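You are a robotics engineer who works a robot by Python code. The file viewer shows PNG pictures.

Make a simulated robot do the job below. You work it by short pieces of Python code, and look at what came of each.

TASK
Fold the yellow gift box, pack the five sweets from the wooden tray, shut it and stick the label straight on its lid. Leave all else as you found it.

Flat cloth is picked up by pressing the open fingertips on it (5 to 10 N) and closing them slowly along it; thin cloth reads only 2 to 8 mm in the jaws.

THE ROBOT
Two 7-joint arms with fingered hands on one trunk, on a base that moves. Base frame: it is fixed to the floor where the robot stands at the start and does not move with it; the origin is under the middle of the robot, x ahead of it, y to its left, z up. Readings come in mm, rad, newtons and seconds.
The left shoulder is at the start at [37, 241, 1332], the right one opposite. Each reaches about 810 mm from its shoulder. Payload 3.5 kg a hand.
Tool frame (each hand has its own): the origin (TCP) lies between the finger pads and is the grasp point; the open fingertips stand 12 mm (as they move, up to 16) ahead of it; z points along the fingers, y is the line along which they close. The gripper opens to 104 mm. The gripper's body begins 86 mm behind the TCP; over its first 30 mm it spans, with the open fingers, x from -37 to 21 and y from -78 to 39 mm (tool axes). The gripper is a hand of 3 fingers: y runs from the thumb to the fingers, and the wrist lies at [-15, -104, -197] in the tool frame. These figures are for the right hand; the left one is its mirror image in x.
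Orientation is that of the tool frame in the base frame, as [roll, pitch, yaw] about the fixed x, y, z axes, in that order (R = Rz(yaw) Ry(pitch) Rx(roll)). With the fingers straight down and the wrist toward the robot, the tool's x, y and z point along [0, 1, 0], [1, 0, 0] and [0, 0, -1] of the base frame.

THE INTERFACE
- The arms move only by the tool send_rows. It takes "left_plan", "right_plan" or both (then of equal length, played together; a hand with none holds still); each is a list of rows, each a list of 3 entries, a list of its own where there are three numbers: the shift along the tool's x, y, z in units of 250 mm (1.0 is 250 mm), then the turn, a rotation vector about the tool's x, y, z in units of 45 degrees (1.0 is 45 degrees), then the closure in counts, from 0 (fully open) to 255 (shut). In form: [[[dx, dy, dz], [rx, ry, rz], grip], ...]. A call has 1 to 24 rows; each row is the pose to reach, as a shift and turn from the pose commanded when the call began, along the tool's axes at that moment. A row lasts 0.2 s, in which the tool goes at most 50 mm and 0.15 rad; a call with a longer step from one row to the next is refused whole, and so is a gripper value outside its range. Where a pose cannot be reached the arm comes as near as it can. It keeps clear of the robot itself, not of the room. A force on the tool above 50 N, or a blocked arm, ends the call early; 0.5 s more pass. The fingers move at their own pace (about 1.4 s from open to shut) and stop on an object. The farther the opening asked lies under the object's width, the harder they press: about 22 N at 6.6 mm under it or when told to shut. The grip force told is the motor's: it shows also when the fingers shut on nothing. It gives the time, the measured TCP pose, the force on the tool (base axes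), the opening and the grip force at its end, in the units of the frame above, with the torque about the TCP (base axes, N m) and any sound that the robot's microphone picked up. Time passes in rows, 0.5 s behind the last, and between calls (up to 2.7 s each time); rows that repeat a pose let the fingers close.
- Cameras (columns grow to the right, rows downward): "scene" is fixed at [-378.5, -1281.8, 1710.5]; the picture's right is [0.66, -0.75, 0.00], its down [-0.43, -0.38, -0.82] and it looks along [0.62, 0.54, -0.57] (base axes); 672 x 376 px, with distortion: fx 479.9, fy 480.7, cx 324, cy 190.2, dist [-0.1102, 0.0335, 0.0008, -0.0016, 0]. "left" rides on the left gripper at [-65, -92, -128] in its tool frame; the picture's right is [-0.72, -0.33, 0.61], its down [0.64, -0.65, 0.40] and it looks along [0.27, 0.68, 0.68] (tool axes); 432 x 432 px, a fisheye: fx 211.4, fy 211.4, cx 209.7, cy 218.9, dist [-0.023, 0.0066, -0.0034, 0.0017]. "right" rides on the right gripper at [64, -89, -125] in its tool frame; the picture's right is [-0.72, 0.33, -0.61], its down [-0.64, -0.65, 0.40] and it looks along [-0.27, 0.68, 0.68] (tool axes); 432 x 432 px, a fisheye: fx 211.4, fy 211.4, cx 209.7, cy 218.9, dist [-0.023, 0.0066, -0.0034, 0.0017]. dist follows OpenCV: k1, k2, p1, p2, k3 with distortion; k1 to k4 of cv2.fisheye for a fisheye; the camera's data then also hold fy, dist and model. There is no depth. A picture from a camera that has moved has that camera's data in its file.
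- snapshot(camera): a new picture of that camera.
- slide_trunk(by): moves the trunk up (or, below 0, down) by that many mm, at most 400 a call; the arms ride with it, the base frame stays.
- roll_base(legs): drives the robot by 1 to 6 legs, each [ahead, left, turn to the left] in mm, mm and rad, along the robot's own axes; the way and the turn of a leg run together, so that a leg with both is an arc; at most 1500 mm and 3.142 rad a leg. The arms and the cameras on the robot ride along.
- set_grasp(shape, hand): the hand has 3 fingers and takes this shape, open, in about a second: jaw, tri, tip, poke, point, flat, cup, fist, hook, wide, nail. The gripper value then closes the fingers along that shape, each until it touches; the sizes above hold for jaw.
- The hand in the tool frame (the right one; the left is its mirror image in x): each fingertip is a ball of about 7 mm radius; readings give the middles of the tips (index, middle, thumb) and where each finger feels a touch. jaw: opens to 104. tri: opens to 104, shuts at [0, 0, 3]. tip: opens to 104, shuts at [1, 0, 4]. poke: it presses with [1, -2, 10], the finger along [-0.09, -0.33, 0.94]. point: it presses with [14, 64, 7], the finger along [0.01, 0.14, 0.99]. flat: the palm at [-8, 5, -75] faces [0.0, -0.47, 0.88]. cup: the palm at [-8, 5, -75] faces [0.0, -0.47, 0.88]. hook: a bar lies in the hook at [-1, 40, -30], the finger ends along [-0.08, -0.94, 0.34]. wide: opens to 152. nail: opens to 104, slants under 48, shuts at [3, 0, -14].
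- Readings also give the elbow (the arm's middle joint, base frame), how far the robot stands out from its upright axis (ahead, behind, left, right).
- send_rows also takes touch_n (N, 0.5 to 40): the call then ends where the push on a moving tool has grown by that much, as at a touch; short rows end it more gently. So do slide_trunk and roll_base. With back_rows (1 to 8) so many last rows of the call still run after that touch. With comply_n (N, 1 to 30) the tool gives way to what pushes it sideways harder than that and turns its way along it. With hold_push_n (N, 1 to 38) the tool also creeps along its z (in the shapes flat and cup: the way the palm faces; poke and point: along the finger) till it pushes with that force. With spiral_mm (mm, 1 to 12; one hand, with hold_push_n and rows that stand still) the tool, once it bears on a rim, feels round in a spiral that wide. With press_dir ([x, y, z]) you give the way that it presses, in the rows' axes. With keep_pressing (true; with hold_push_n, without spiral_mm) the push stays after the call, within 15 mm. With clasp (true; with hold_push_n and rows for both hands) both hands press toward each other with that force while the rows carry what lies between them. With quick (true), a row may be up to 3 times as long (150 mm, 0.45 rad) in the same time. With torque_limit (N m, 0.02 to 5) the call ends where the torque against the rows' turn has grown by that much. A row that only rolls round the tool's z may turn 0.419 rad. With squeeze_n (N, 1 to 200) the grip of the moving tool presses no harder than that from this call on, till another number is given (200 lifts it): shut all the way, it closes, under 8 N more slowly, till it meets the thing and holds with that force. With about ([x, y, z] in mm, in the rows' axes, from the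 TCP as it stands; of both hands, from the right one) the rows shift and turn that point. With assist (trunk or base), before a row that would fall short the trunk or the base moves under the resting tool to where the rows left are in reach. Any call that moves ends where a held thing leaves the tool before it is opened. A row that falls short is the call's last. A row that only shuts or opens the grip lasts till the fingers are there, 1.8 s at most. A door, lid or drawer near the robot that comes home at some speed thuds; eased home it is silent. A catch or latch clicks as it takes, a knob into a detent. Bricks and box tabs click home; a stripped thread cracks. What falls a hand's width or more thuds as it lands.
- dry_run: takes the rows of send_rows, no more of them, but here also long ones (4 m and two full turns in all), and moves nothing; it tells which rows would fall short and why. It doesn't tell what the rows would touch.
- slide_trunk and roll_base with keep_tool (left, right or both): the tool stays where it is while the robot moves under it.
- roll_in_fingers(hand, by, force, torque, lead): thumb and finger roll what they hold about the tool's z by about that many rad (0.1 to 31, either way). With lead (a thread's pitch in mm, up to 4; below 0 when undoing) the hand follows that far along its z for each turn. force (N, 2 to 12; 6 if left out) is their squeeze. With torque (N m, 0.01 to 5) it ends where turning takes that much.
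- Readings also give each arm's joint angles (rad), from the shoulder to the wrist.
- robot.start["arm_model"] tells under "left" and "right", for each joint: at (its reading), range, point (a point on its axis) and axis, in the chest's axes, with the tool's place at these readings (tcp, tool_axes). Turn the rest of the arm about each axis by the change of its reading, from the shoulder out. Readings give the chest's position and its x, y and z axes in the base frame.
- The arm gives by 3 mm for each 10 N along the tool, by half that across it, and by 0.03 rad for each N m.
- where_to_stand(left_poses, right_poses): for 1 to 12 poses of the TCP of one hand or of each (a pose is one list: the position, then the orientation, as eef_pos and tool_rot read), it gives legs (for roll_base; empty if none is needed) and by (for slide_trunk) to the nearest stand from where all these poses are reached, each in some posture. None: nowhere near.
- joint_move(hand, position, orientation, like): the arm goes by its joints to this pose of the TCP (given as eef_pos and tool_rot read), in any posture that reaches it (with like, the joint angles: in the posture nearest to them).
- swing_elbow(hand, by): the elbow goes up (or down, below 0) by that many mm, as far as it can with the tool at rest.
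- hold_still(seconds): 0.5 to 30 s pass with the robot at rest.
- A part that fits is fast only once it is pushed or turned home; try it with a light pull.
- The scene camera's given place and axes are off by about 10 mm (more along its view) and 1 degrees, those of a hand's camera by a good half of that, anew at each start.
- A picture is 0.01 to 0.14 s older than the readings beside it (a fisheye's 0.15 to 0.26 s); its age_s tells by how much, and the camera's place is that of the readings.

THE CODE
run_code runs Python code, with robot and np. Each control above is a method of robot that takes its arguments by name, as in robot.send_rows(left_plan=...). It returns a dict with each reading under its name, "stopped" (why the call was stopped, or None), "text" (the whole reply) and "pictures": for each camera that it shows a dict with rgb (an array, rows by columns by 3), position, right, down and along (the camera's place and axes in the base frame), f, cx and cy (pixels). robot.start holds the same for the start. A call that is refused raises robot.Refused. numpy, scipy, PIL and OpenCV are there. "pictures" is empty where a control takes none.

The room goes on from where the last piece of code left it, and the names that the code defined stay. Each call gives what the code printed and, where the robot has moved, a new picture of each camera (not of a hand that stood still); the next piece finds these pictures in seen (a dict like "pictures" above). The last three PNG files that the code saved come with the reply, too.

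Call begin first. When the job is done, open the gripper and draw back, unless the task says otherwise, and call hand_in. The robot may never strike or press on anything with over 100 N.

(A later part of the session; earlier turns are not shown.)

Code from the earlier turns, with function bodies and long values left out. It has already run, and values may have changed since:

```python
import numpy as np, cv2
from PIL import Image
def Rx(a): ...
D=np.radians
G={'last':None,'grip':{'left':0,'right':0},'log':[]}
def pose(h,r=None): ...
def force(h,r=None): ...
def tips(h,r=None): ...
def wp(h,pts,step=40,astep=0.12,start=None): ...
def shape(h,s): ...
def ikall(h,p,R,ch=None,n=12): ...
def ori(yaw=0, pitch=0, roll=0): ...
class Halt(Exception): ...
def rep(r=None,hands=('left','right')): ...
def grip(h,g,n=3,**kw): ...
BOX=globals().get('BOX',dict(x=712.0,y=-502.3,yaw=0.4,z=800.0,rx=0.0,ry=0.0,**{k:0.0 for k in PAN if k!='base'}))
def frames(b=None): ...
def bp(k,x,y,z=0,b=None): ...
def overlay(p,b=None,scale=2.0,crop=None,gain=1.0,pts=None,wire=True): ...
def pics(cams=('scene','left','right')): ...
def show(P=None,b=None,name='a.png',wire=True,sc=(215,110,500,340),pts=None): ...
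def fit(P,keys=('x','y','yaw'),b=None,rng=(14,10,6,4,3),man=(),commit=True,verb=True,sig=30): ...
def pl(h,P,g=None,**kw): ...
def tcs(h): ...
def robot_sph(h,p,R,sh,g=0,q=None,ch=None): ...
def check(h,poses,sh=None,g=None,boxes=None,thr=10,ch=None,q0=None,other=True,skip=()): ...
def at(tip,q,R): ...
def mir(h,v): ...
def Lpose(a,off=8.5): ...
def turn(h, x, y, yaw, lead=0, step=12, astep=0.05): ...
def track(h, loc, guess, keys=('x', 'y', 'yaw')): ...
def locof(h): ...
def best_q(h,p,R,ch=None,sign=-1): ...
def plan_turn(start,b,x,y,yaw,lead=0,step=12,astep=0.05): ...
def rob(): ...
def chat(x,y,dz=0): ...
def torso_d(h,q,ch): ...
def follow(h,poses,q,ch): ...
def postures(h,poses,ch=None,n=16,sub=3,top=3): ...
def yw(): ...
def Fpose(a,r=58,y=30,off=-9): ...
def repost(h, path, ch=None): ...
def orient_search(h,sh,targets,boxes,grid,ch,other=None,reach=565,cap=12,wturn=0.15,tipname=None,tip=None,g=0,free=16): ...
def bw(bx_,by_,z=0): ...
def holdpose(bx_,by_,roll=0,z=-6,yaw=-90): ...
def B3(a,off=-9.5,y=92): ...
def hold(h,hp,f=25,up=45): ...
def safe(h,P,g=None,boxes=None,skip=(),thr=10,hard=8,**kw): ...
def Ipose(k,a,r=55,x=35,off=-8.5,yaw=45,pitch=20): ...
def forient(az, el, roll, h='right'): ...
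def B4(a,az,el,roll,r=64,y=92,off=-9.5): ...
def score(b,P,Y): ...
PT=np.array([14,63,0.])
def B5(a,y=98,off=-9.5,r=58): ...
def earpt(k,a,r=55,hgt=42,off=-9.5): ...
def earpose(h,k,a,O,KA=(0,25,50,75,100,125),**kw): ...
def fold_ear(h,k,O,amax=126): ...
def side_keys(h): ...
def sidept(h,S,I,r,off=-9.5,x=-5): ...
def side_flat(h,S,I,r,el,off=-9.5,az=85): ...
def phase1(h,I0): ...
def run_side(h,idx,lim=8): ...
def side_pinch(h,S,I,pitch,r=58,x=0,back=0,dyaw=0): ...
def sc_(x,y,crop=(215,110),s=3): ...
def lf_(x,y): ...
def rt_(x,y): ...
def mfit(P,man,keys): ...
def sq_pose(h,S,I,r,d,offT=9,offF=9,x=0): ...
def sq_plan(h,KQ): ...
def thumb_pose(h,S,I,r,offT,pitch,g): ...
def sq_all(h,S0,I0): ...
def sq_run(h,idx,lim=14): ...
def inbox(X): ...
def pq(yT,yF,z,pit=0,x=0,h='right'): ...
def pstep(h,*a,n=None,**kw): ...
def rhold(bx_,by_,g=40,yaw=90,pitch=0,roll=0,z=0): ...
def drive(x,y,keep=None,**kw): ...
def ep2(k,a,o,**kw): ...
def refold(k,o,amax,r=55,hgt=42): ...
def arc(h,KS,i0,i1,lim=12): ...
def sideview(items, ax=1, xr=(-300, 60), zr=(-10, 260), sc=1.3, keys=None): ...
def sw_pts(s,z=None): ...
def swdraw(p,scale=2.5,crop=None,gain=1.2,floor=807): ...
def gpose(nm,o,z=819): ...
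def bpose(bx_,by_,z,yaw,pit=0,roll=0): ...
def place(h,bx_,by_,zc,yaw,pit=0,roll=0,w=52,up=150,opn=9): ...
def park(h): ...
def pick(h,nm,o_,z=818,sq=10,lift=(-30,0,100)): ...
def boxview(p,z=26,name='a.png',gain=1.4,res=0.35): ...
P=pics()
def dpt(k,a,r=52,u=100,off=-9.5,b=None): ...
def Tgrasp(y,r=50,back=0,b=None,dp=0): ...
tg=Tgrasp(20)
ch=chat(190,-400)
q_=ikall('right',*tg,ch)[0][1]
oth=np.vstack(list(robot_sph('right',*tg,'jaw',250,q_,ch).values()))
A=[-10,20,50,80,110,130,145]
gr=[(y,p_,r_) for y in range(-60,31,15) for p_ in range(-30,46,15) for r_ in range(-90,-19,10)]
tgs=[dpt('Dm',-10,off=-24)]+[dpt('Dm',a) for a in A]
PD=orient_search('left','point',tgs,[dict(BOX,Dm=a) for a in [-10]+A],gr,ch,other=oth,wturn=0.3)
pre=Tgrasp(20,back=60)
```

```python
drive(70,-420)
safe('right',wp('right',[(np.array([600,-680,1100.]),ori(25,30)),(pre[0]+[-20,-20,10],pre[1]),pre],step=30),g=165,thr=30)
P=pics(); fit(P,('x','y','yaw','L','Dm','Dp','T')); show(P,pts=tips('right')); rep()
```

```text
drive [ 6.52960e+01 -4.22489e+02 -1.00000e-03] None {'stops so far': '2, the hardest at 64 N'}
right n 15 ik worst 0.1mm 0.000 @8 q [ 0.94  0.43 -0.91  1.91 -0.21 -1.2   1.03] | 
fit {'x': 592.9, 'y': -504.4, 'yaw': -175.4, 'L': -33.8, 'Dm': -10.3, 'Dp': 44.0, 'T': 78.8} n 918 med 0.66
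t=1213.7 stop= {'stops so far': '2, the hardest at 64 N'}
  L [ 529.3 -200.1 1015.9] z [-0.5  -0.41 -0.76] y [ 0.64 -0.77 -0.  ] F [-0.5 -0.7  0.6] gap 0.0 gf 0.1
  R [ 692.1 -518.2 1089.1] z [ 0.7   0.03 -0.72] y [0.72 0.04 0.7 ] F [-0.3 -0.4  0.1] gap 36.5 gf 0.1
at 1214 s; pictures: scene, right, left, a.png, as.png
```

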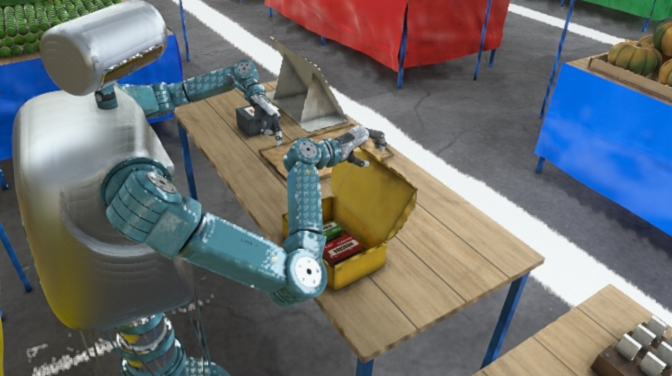

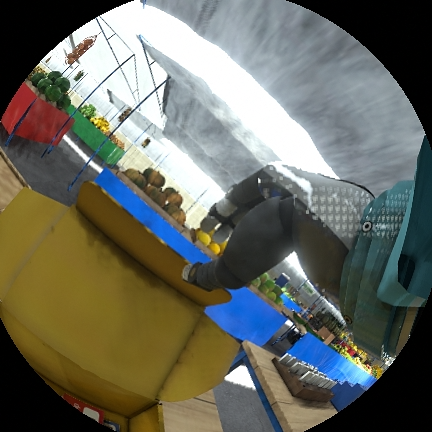

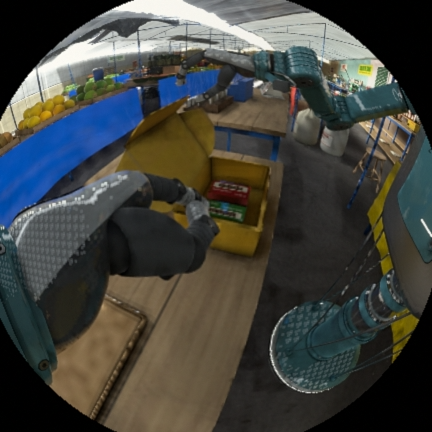

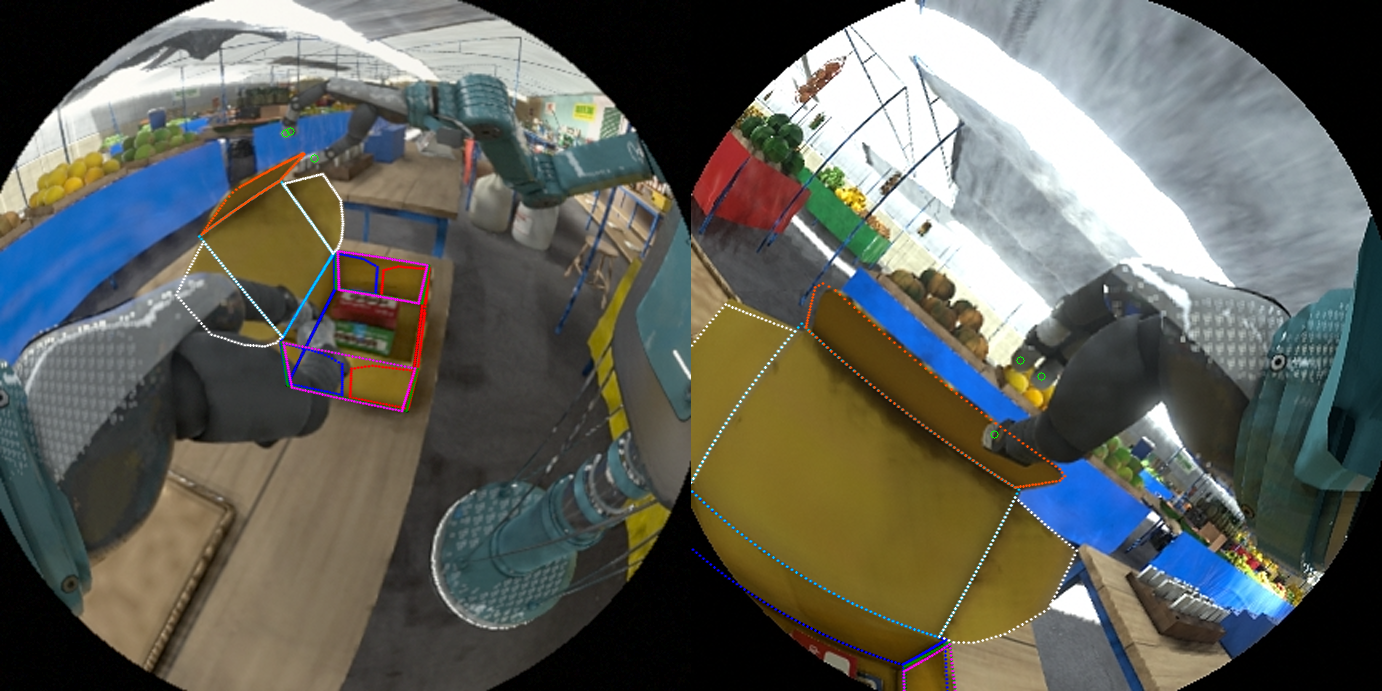

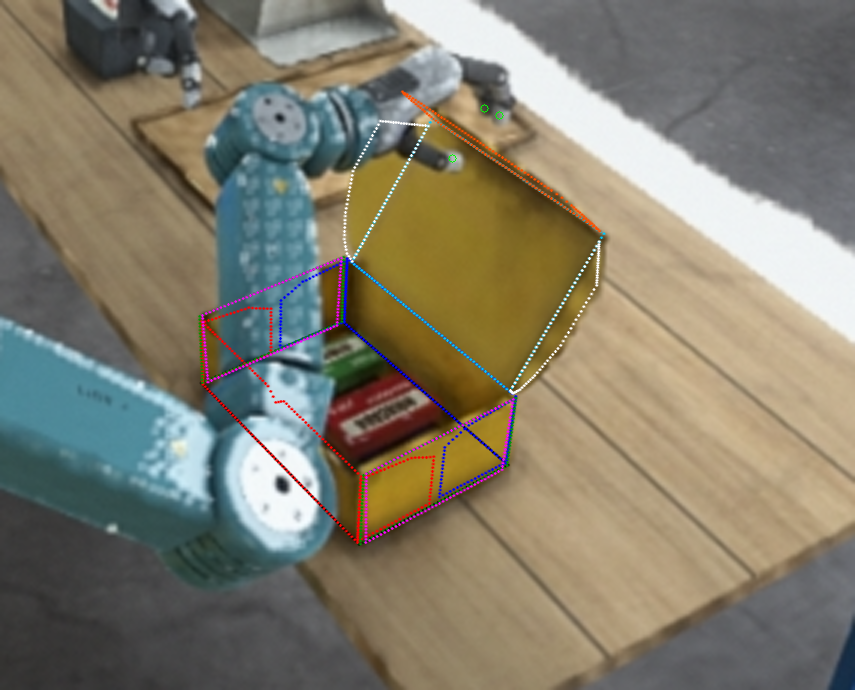

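```python
BOX.update(yaw=-176.5,x=592,y=-503.5)
tg=Tgrasp(12,r=48)
r=pl('right',wp('right',[tg],step=10),touch_n=3); print(r['stopped'],tcs('right'))
r=grip('right',255,4,squeeze_n=16); rep(hands=['right'])
drive(150,-380,'right'); rep()
def dpose(h,a,o=(30,-15,90),**kw):
    s=1 if h=='right' else -1
    return at(mir(h,PT),dpt('Dp' if s>0 else 'Dm',a,**kw),ori(s*o[0]+yw(),o[1],s*o[2]))
ap=dpose('left',-10,off=-26,r=55)
safe('left',wp('left',[(ap[0]+[10,110,30],ap[1]),(ap[0]+[12,45,-5],ap[1]),ap],step=25),thr=25)
P=pics(); fit(P,('x','y','yaw','L','Dm','T'),commit=False); show(P,pts=tips('left'),sc=None)
```

```text
None [None, None, None]
t=1218.8 stop= {'left_mean force': [-0.07, 0.19, 0.02], 'right_mean force': [0.31, 0.09, 0.31], 'right_touch': [[6.2, 2.1, 3.1], [-11.3, 1.8, 4.9], [0.2, -1.1, 1.9]], 'stops so far': '2, the hardest at 64 N'}
  R [ 735.1 -508.2 1045.1] z [ 0.7   0.04 -0.72] y [0.72 0.04 0.7 ] F [0.3 1.3 0.8] gap 2.0 gf 16.1
drive [ 1.54721e+02 -3.77987e+02 -3.00000e-03] None {'stops so far': '2, the hardest at 64 N'}
t=1221.7 stop= {'right_touch': [[4.5, 1.5, 3.2], [-12.2, 2.4, 4.6], [0.1, -0.9, 2.2]], 'stops so far': '2, the hardest at 64 N'}
  L [ 614.3 -157.5 1015.1] z [-0.5  -0.41 -0.76] y [ 0.64 -0.77 -0.  ] F [0.4 1.  0.3] gap 0.0 gf 0.0
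  R [ 733.8 -508.2 1045. ] z [ 0.7   0.04 -0.72] y [0.72 0.04 0.7 ] F [ 0.5  1.6 -0.4] gap 1.5 gf 16.4
left n 14 ik worst 0.1mm 0.000 @12 q [ 0.79  0.31 -0.46  0.85  1.97 -1.26  0.11] | thumb-Dm 12@13, index-Dm 16@13, middle-Dm 23@13
fit {'x': 595.1, 'y': -503.1, 'yaw': -176.5, 'L': -34.1, 'Dm': 0.6, 'T': 82.1} n 767 med 0.68
at 1225 s; pictures: scene, right, left, a.png
```

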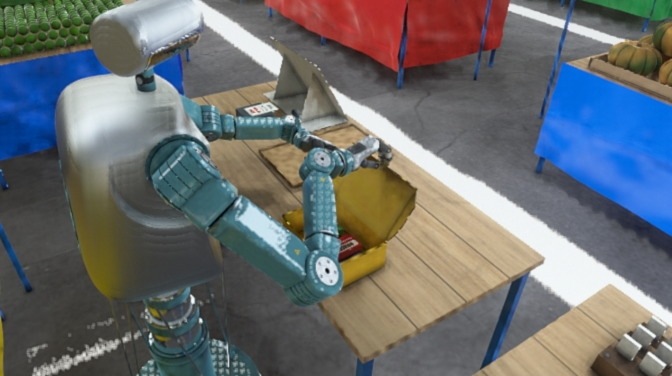

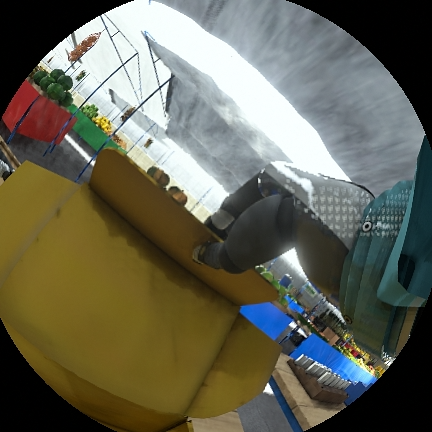

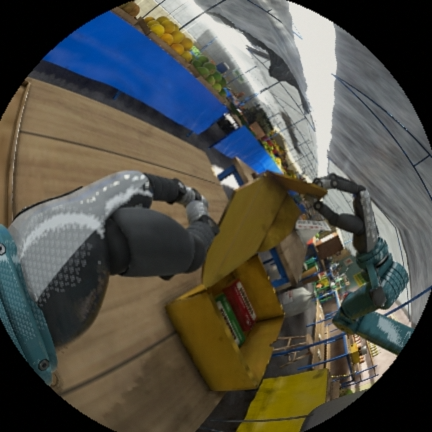

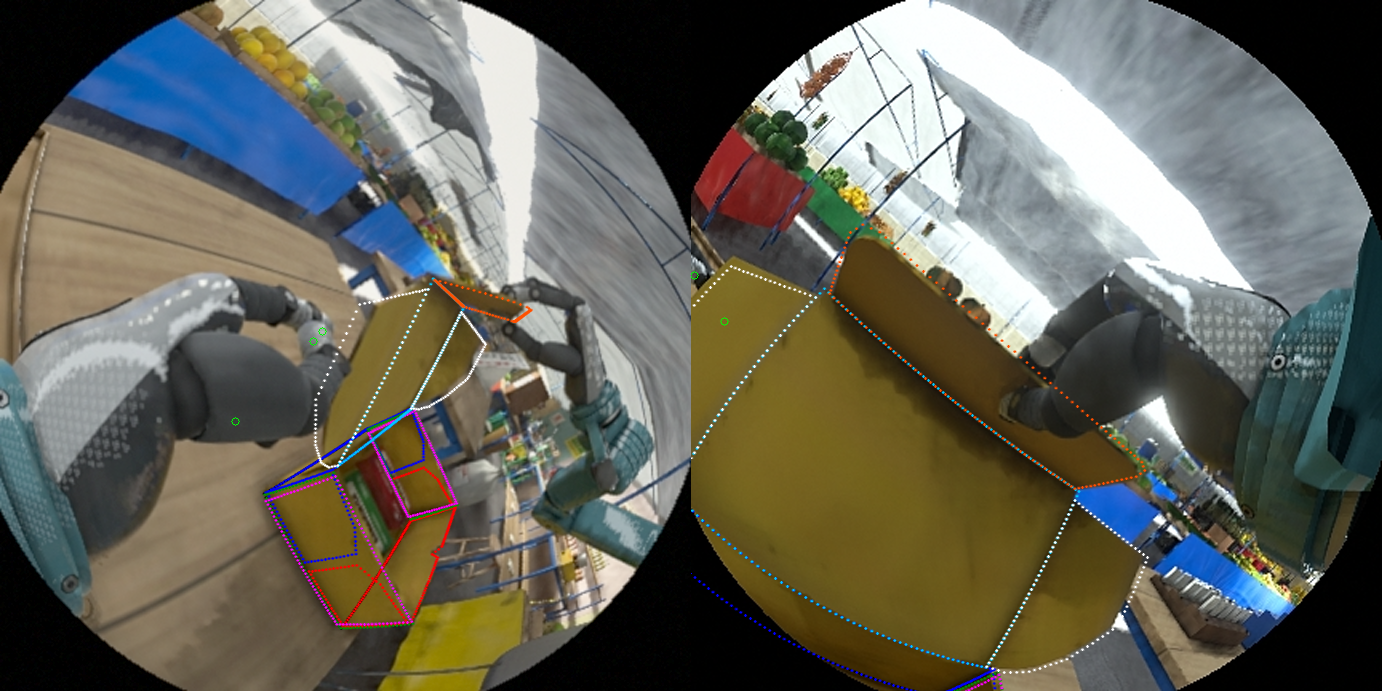

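```python
BOX.update(Dm=0,T=81,x=593)
def dsweep(h,A,o=(30,-15,90),**kw):
    k='Dp' if h=='right' else 'Dm'; oh='left' if h=='right' else 'right'
    check(h,[dpose(h,a,o,**kw) for a in A],boxes=[dict(BOX,**{k:a}) for a in A],thr=10)
    for a0,a1 in zip(A[:-1],A[1:]):
        r=pl(h,wp(h,[dpose(h,x,o,**kw) for x in np.linspace(a0,a1,4)[1:]],step=8),touch_n=7); print(a1,np.round(force(h),1),tcs(h),np.round(force(oh),1),(r['stopped'] or '')[:20])
        if r['stopped']: raise Halt('touch')
        BOX[k]=a1
dsweep('left',[-12,0,25,50,70,90])
P=pics(); fit(P,('x','y','yaw','L','Dm','T'),commit=False); show(P,pts=tips('left'))
```

```text
left n 6 ik worst 0.0mm 0.000 @2 q [ 0.59  0.47 -0.56  1.49  1.93 -0.98  0.46] | index-Dm -0@0
0 [-0.4 -0.3 -0.7] [array([-5.9,  0.1,  3.3]), None, None] [0.7 0.3 1.3] 
25 [ 2.5 -0.3 -3.2] [array([-3.6, -1.9,  2.5]), None, None] [-0.5  1.5  1.4] 
50 [ 0.4  2.8 -2.6] [array([-3.2, -4.2,  2.8]), None, None] [-0.6  0.   1. ] 
70 [ 1.1  2.4 -1.9] [array([ 3.6, -7.5,  3.3]), None, None] [-1.1 -0.3  1.5] 
90 [0.6 2.  0.4] [array([ 3.7, -7.5,  2.8]), None, None] [-0.3  0.   0.9] 
fit {'x': 590.9, 'y': -507.8, 'yaw': -174.7, 'L': -35.8, 'Dm': 89.2, 'T': 82.2} n 779 med 0.64
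at 1232 s; pictures: scene, left, a.png, as.png
```

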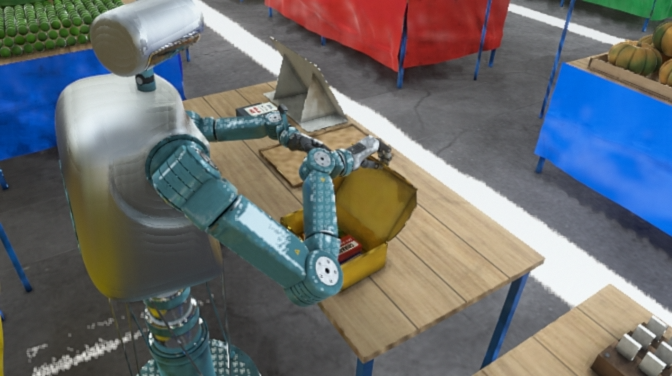

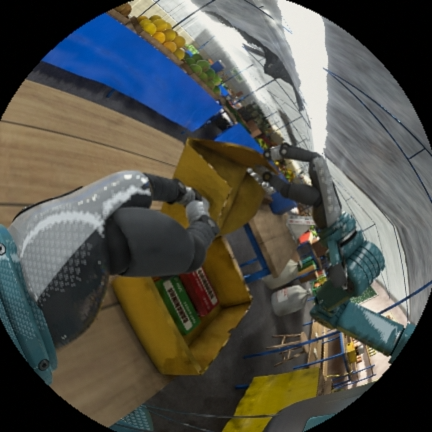

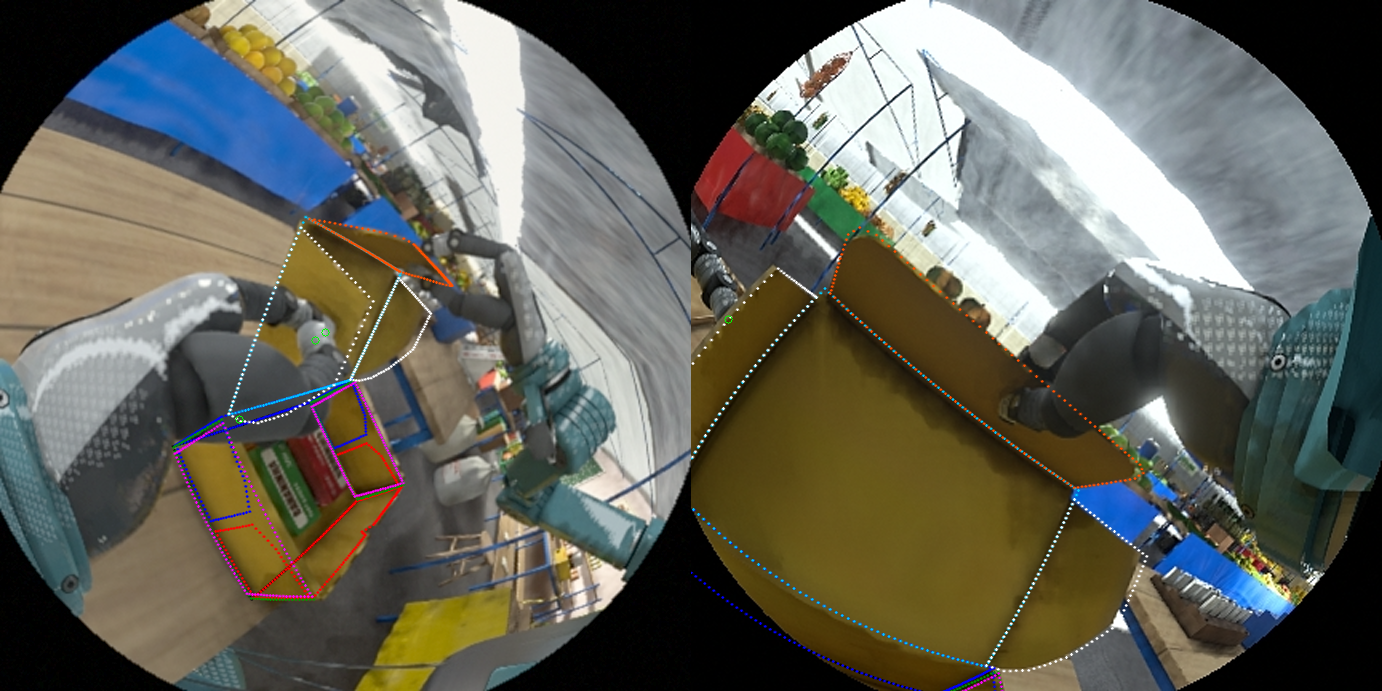

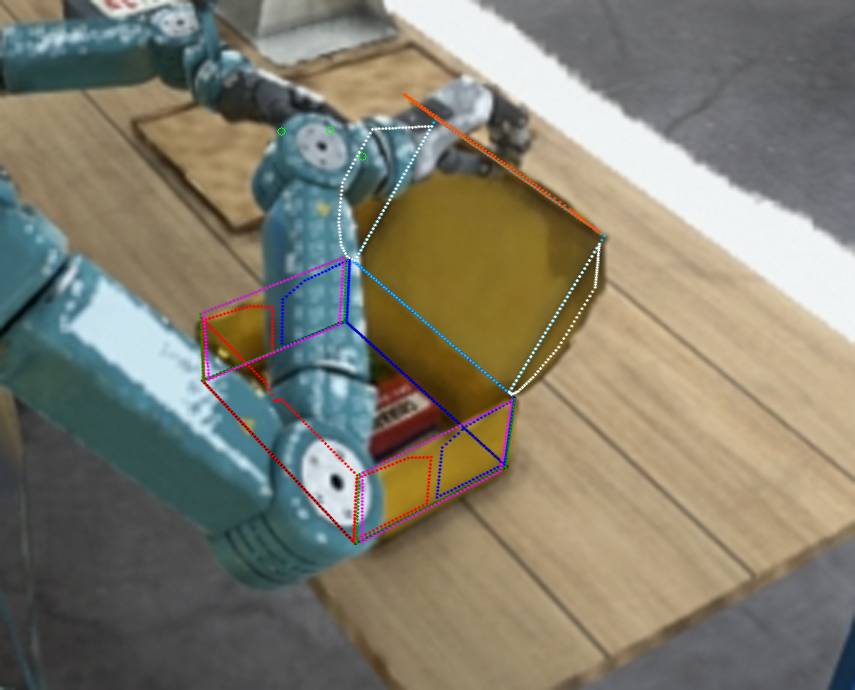

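```python
fit(P,('x','y','yaw','L','T'))
dsweep('left',[90,105,120,130,138])
P=pics(); fit(P,('x','y','yaw','L','T'),commit=True); show(P,pts=tips('left'),sc=None,name='b.png')
pl('left',wp('left',[dpose('left',a) for a in (125,110,95,80)],step=10)); BOX['Dm']=98
p,R=pose('left'); safe('left',wp('left',[p+[0,50,0]],step=20))
P=pics(); fit(P,('Dm',)); show(P,pts=tips('left'),sc=None)
```

```text
fit {'x': 591.0, 'y': -507.6, 'yaw': -174.6, 'L': -35.5, 'T': 82.0} n 777 med 0.67
left n 5 ik worst 0.2mm 0.000 @4 q [ 0.62  0.4  -0.65  1.47  1.88 -0.86  0.49] | index-Dm 1@1
105 [-0.8  1.2 -0.1] [array([ 2.9, -6.2, -4.8]), None, None] [ 0.2  0.3 -0.1] 
120 [-0.9  2.1  0.2] [array([ 1.9, -6.6, -3.9]), None, None] [0.3 0.1 1.9] 
130 [-0.4  0.5  1.4] [array([ 2.4, -6.6, -6.2]), None, None] [ 1.3 -0.3 -1.2] 
138 [-1.7  1.2  0.9] [array([ 2.1, -7.4, -4.6]), None, None] [ 1.5 -1.  -0.3] 
fit {'x': 590.1, 'y': -508.7, 'yaw': -174.9, 'L': -36.0, 'T': 80.2} n 751 med 0.6
left n 3 ik worst 0.0mm 0.000 @0 q [ 0.54  0.59 -0.52  1.49  2.06 -1.02  0.38] | 
fit {'Dm': 93.8} n 706 med 1.14
at 1239 s; pictures: scene, left, b.png, a.png
```

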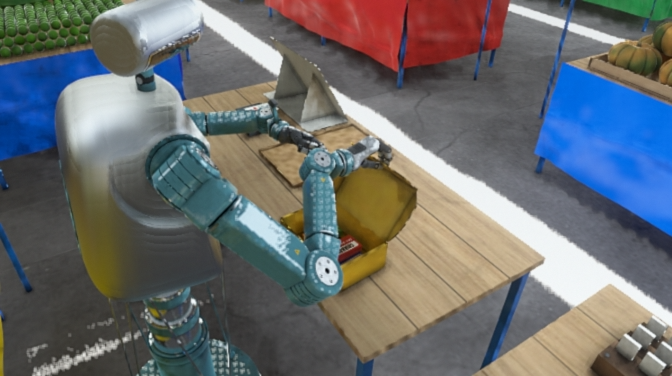

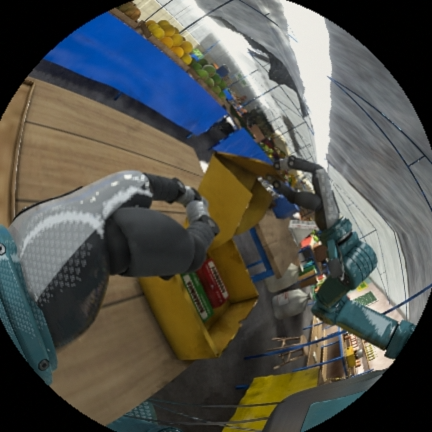

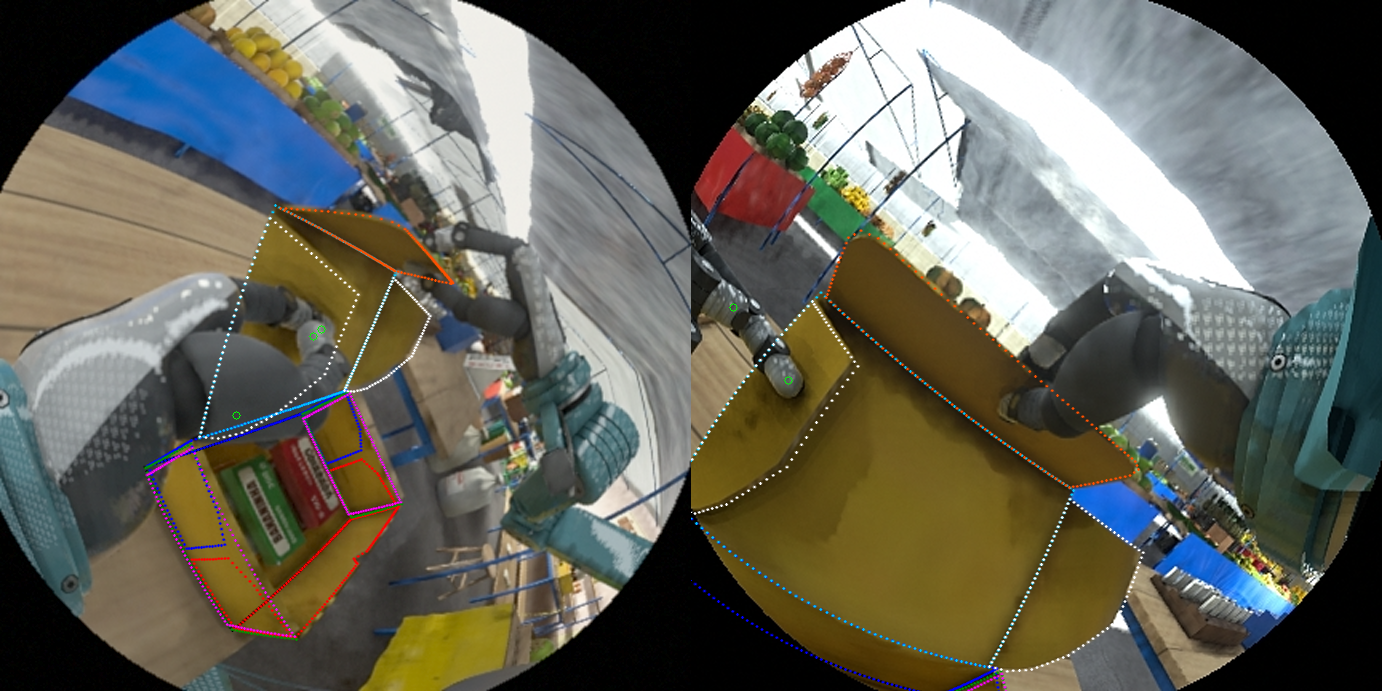

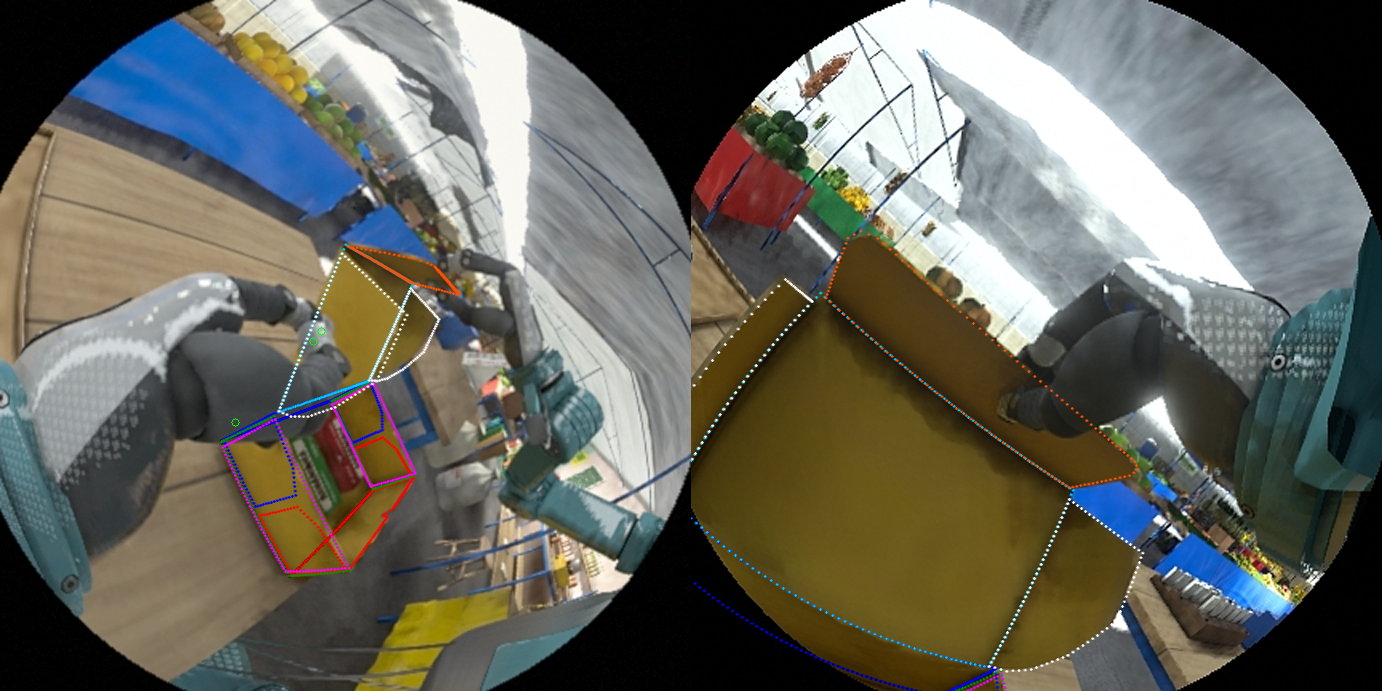

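```python
pl('left',wp('left',[dpose('left',85)],step=15))
dsweep('left',[85,110,130,140,148])
pl('left',wp('left',[dpose('left',a) for a in (130,110,95,80)],step=10)); BOX['Dm']=101
p,R=pose('left'); safe('left',wp('left',[p+[0,60,0]],step=20))
P=pics(); fit(P,('x','y','yaw','L','T','Dm')); show(P,pts=tips('left'),sc=None)
```

```text
left n 5 ik worst 0.0mm 0.000 @0 q [ 0.65  0.37 -0.67  1.41  1.9  -0.87  0.46] | index-Dm 1@2
110 [-0.4  0.3  0.4] [array([ 2.8, -7.9, -6.6]), None, None] [ 0.6 -0.4  1. ] 
130 [0.1 1.8 0.5] [array([ 1.4, -8.4, -5.3]), None, None] [ 0.4 -0.8 -0.4] 
140 [-0.4  1.3  2. ] [array([ 3.9, -7.2, -4.9]), None, None] [ 0.9 -0.2 -1.1] 
148 [-3.   6.8  4.6] [array([ 0.8, -7.3, -4.3]), None, None] [ 2.8 -4.   0. ] 
left n 3 ik worst 0.0mm 0.000 @1 q [ 0.55  0.61 -0.53  1.49  2.08 -1.02  0.37] | 
fit {'x': 590.9, 'y': -508.9, 'yaw': -174.9, 'L': -36.8, 'T': 81.4, 'Dm': 114.7} n 750 med 0.81
at 1248 s; pictures: scene, left, a.png
```

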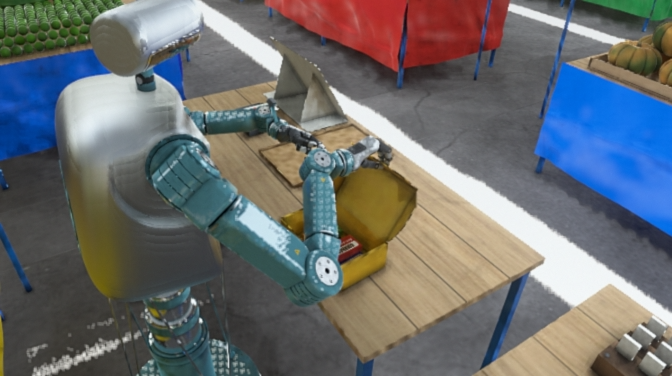

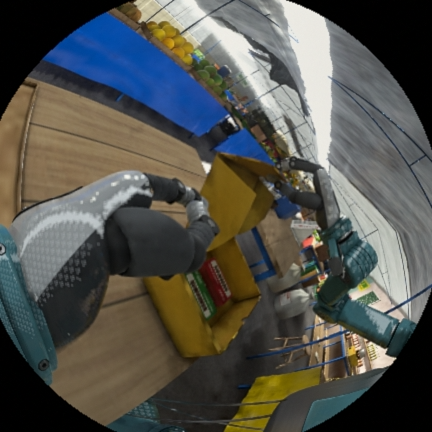

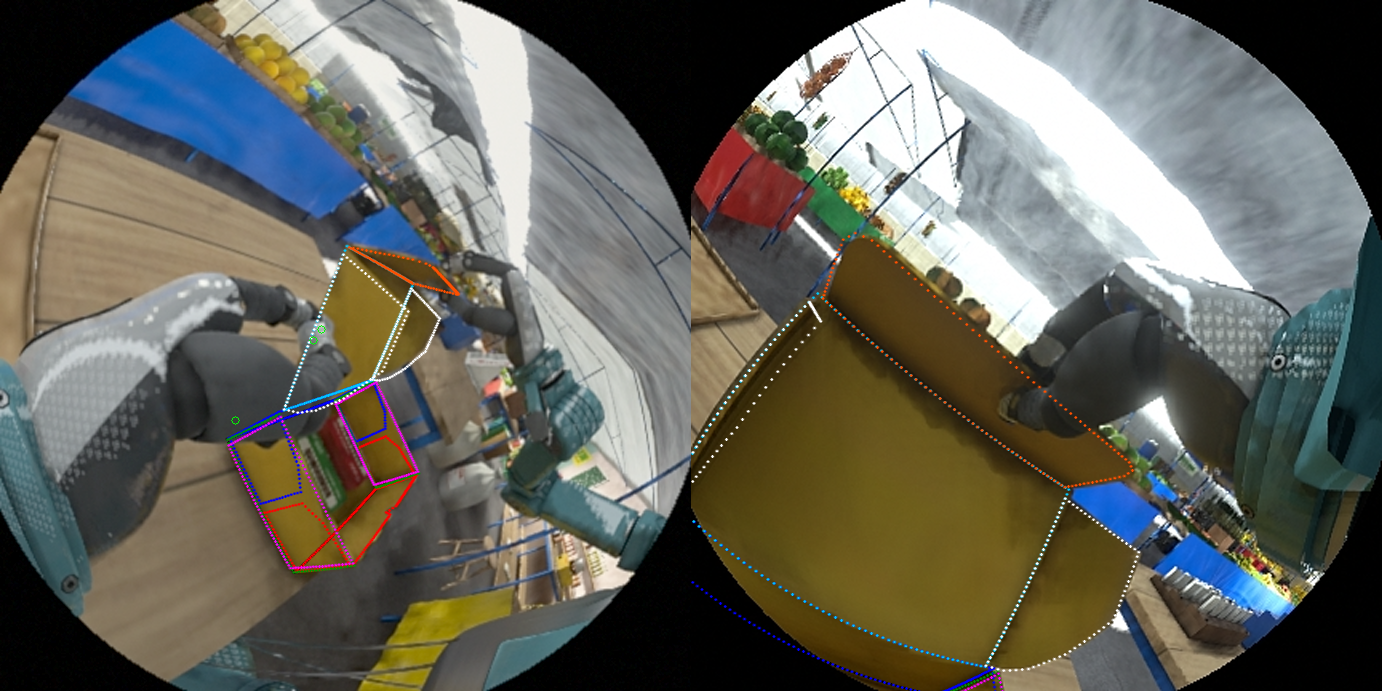

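```python
Image.fromarray(np.hstack([overlay(P['right'],None,3.5,(0,160,100,320),1.5,None,False)]+[overlay(P['right'],dict(BOX,Dm=a),3.5,(0,160,100,320),1.5,None,True) for a in (100,104,108)])).save('a.png')
```

```text
at 1248 s; pictures: a.png
```

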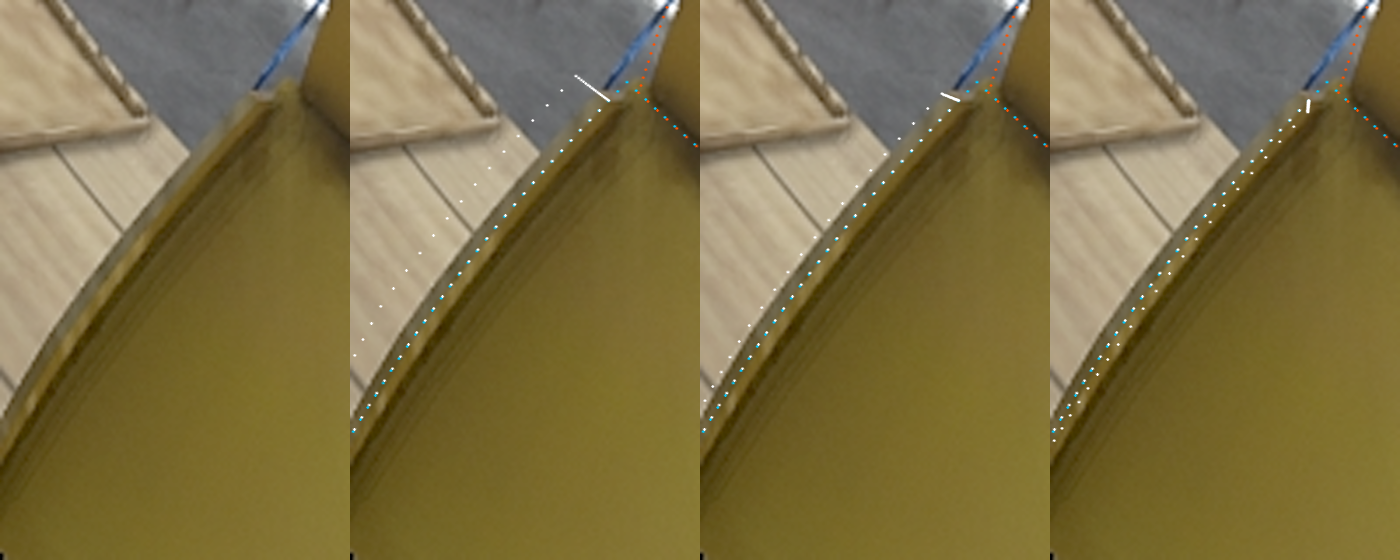

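```python
BOX.update(Dm=104)
p,R=pose('left'); safe('left',wp('left',[(np.array([650,-190,1010.]),ori(-40,10,-50))],step=30),thr=25)
drive(70,-420,'right')
grip('right',170,3); p,R=pose('right')
safe('right',wp('right',[p-R[:,2]*60,(np.array([630,-650,1100.]),ori(20,30)),(np.array([540,-790,1050.]),ori(45,5,30))],step=30),thr=20)
shape('right','point'); shape('left','jaw')
p,R=pose('left'); safe('left',wp('left',[(np.array([560,-200,1100.]),ori(-20,30))],step=30),g=165,thr=25)
drive(65,-590)
P=pics(); fit(P,('x','y','yaw','L','T','Dp')); 
pre=Tgrasp(-12,back=60)
safe('left',wp('left',[(pre[0]+[-20,20,10],pre[1]),pre],step=30),g=165,thr=30)
P=pics(); fit(P,('x','y','yaw','L','Dp','T')); show(P,pts=tips('left')); rep()
```

```text
left n 8 ik worst 0.0mm 0.000 @0 q [ 0.78  0.69 -0.44  1.36  1.9  -1.36 -0.25] | 
drive [ 7.06120e+01 -4.17875e+02 -1.00000e-03] None {'stops so far': '2, the hardest at 64 N'}
right n 17 ik worst 0.2mm 0.000 @10 q [ 1.05  1.13 -0.71  1.26  2.09 -1.51 -0.59] | middle-T 15@0, index-T 15@0, thumb-T 17@0
left n 10 ik worst 0.0mm 0.000 @5 q [ 0.63  1.08 -0.43  2.39  0.66 -1.03  0.72] | 
drive [ 6.6207e+01 -5.8775e+02  3.0000e-03] None {'stops so far': '2, the hardest at 64 N'}
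fit {'x': 590.3, 'y': -510.3, 'yaw': -175.0, 'L': -36.9, 'T': 82.1, 'Dp': 45.8} n 1763 med 0.72
left n 7 ik worst 0.0mm 0.000 @0 q [ 0.85  0.28 -0.81  1.86 -0.39 -1.28  0.95] | 
fit {'x': 587.9, 'y': -512.8, 'yaw': -175.1, 'L': -35.4, 'Dp': 45.6, 'T': 79.8} n 1257 med 0.5
t=1268.2 stop= {'stops so far': '2, the hardest at 64 N'}
  L [ 695.7 -488.  1084. ] z [ 0.7   0.06 -0.71] y [0.71 0.06 0.7 ] F [ 0.9 -0.1  1.3] gap 37.0 gf 0.2
  R [ 534.1 -962.6 1051.3] z [-0.3   0.41 -0.86] y [0.7  0.71 0.08] F [0.3 0.2 0.3] gap 96.0 gf 0.0
at 1268 s; pictures: scene, right, left, a.png, as.png
```

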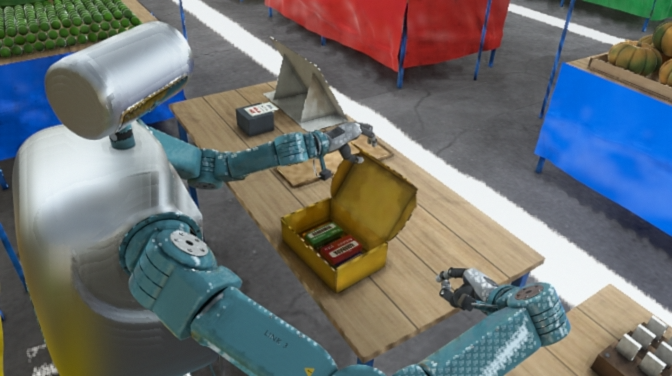

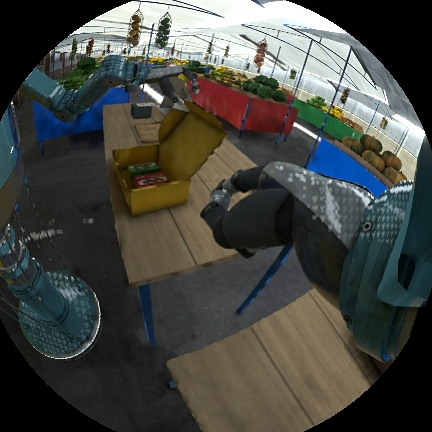

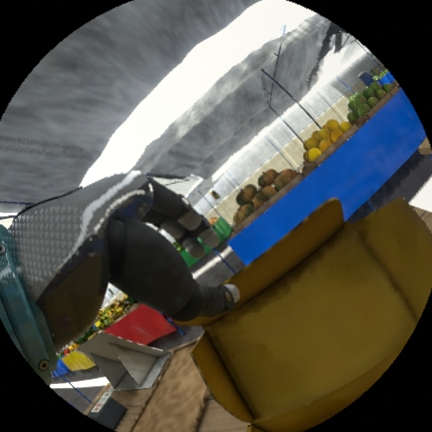

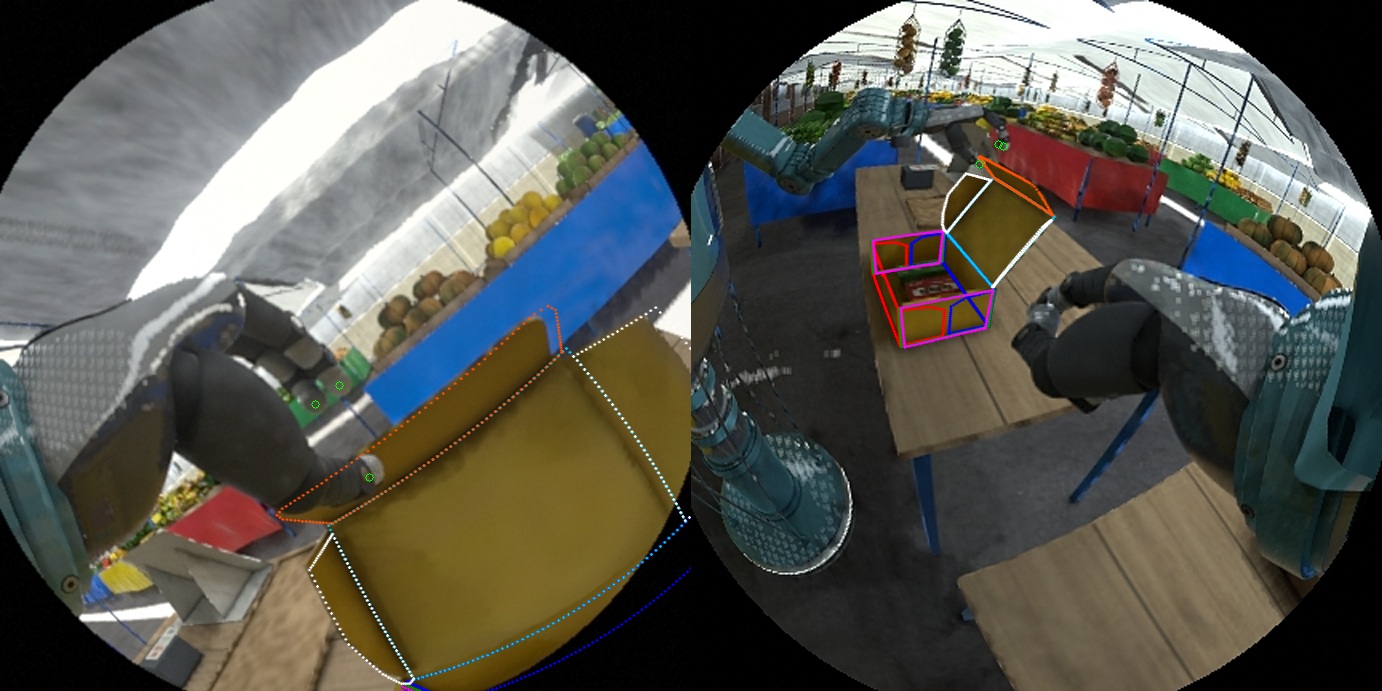

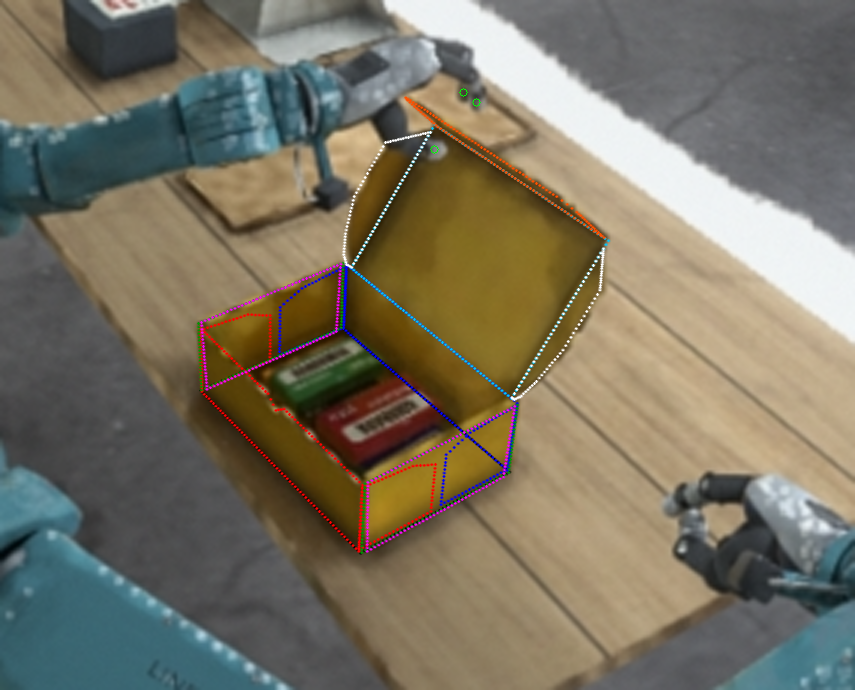

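```python
BOX.update(x=590,y=-509,L=-36,T=81)
print(G['last']['right_fingertips'])
tg=Tgrasp(-12,r=48)
r=pl('left',wp('left',[tg],step=10),touch_n=3); print(r['stopped'],tcs('left'))
r=grip('left',255,4,squeeze_n=16); rep(hands=['left'])
drive(150,-620,'left'); rep()
ap=dpose('right',45,off=-28,r=52)
safe('right',wp('right',[(ap[0]+[10,-100,40],ap[1]),(ap[0]+[12,-45,0],ap[1]),ap],step=25),thr=25)
P=pics(); fit(P,('x','y','yaw','L','Dp','T')); show(P,pts=tips('right'),sc=None)
```

```text
[[13.6, 61.8, -0.2], [-9.6, -7.1, -56.8], [17.5, 31.0, -27.3]]
None [None, None, None]
t=1273.8 stop= {'left_mean force': [0.16, 0.17, 0.34], 'left_touch': [[-8.2, 1.8, 3.8], [10.5, 2.0, 4.6], [-0.7, -0.8, 2.5]], 'right_mean force': [-0.06, -0.16, 0.0], 'stops so far': '2, the hardest at 64 N'}
  L [ 733.6 -484.4 1043.2] z [ 0.69  0.06 -0.72] y [0.71 0.06 0.7 ] F [-0.3  2.5  0.5] gap 0.0 gf 15.8
drive [ 1.45464e+02 -6.23564e+02 -6.00000e-03] None {'stops so far': '2, the hardest at 64 N'}
t=1276.3 stop= {'left_touch': [[-7.5, 2.5, 4.1], [9.4, 2.1, 3.7], [-1.1, -1.0, 3.3]], 'stops so far': '2, the hardest at 64 N'}
  L [ 731.1 -485.5 1043.4] z [ 0.7   0.06 -0.72] y [0.71 0.07 0.7 ] F [0.4 0.7 1.4] gap 0.0 gf 16.6
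  R [ 614.2 -997.4 1052.2] z [-0.3   0.41 -0.86] y [0.71 0.7  0.08] F [ 1.  -0.5 -0.5] gap 96.0 gf 0.2
right n 15 ik worst 0.1mm 0.001 @12 q [ 0.93  0.29 -0.53  0.69  2.01 -1.44  0.07] | index-Dp 20@14
fit {'x': 590.0, 'y': -510.6, 'yaw': -175.9, 'L': -35.4, 'Dp': 46.7, 'T': 83.7} n 934 med 0.65
at 1280 s; pictures: scene, right, left, a.png
```

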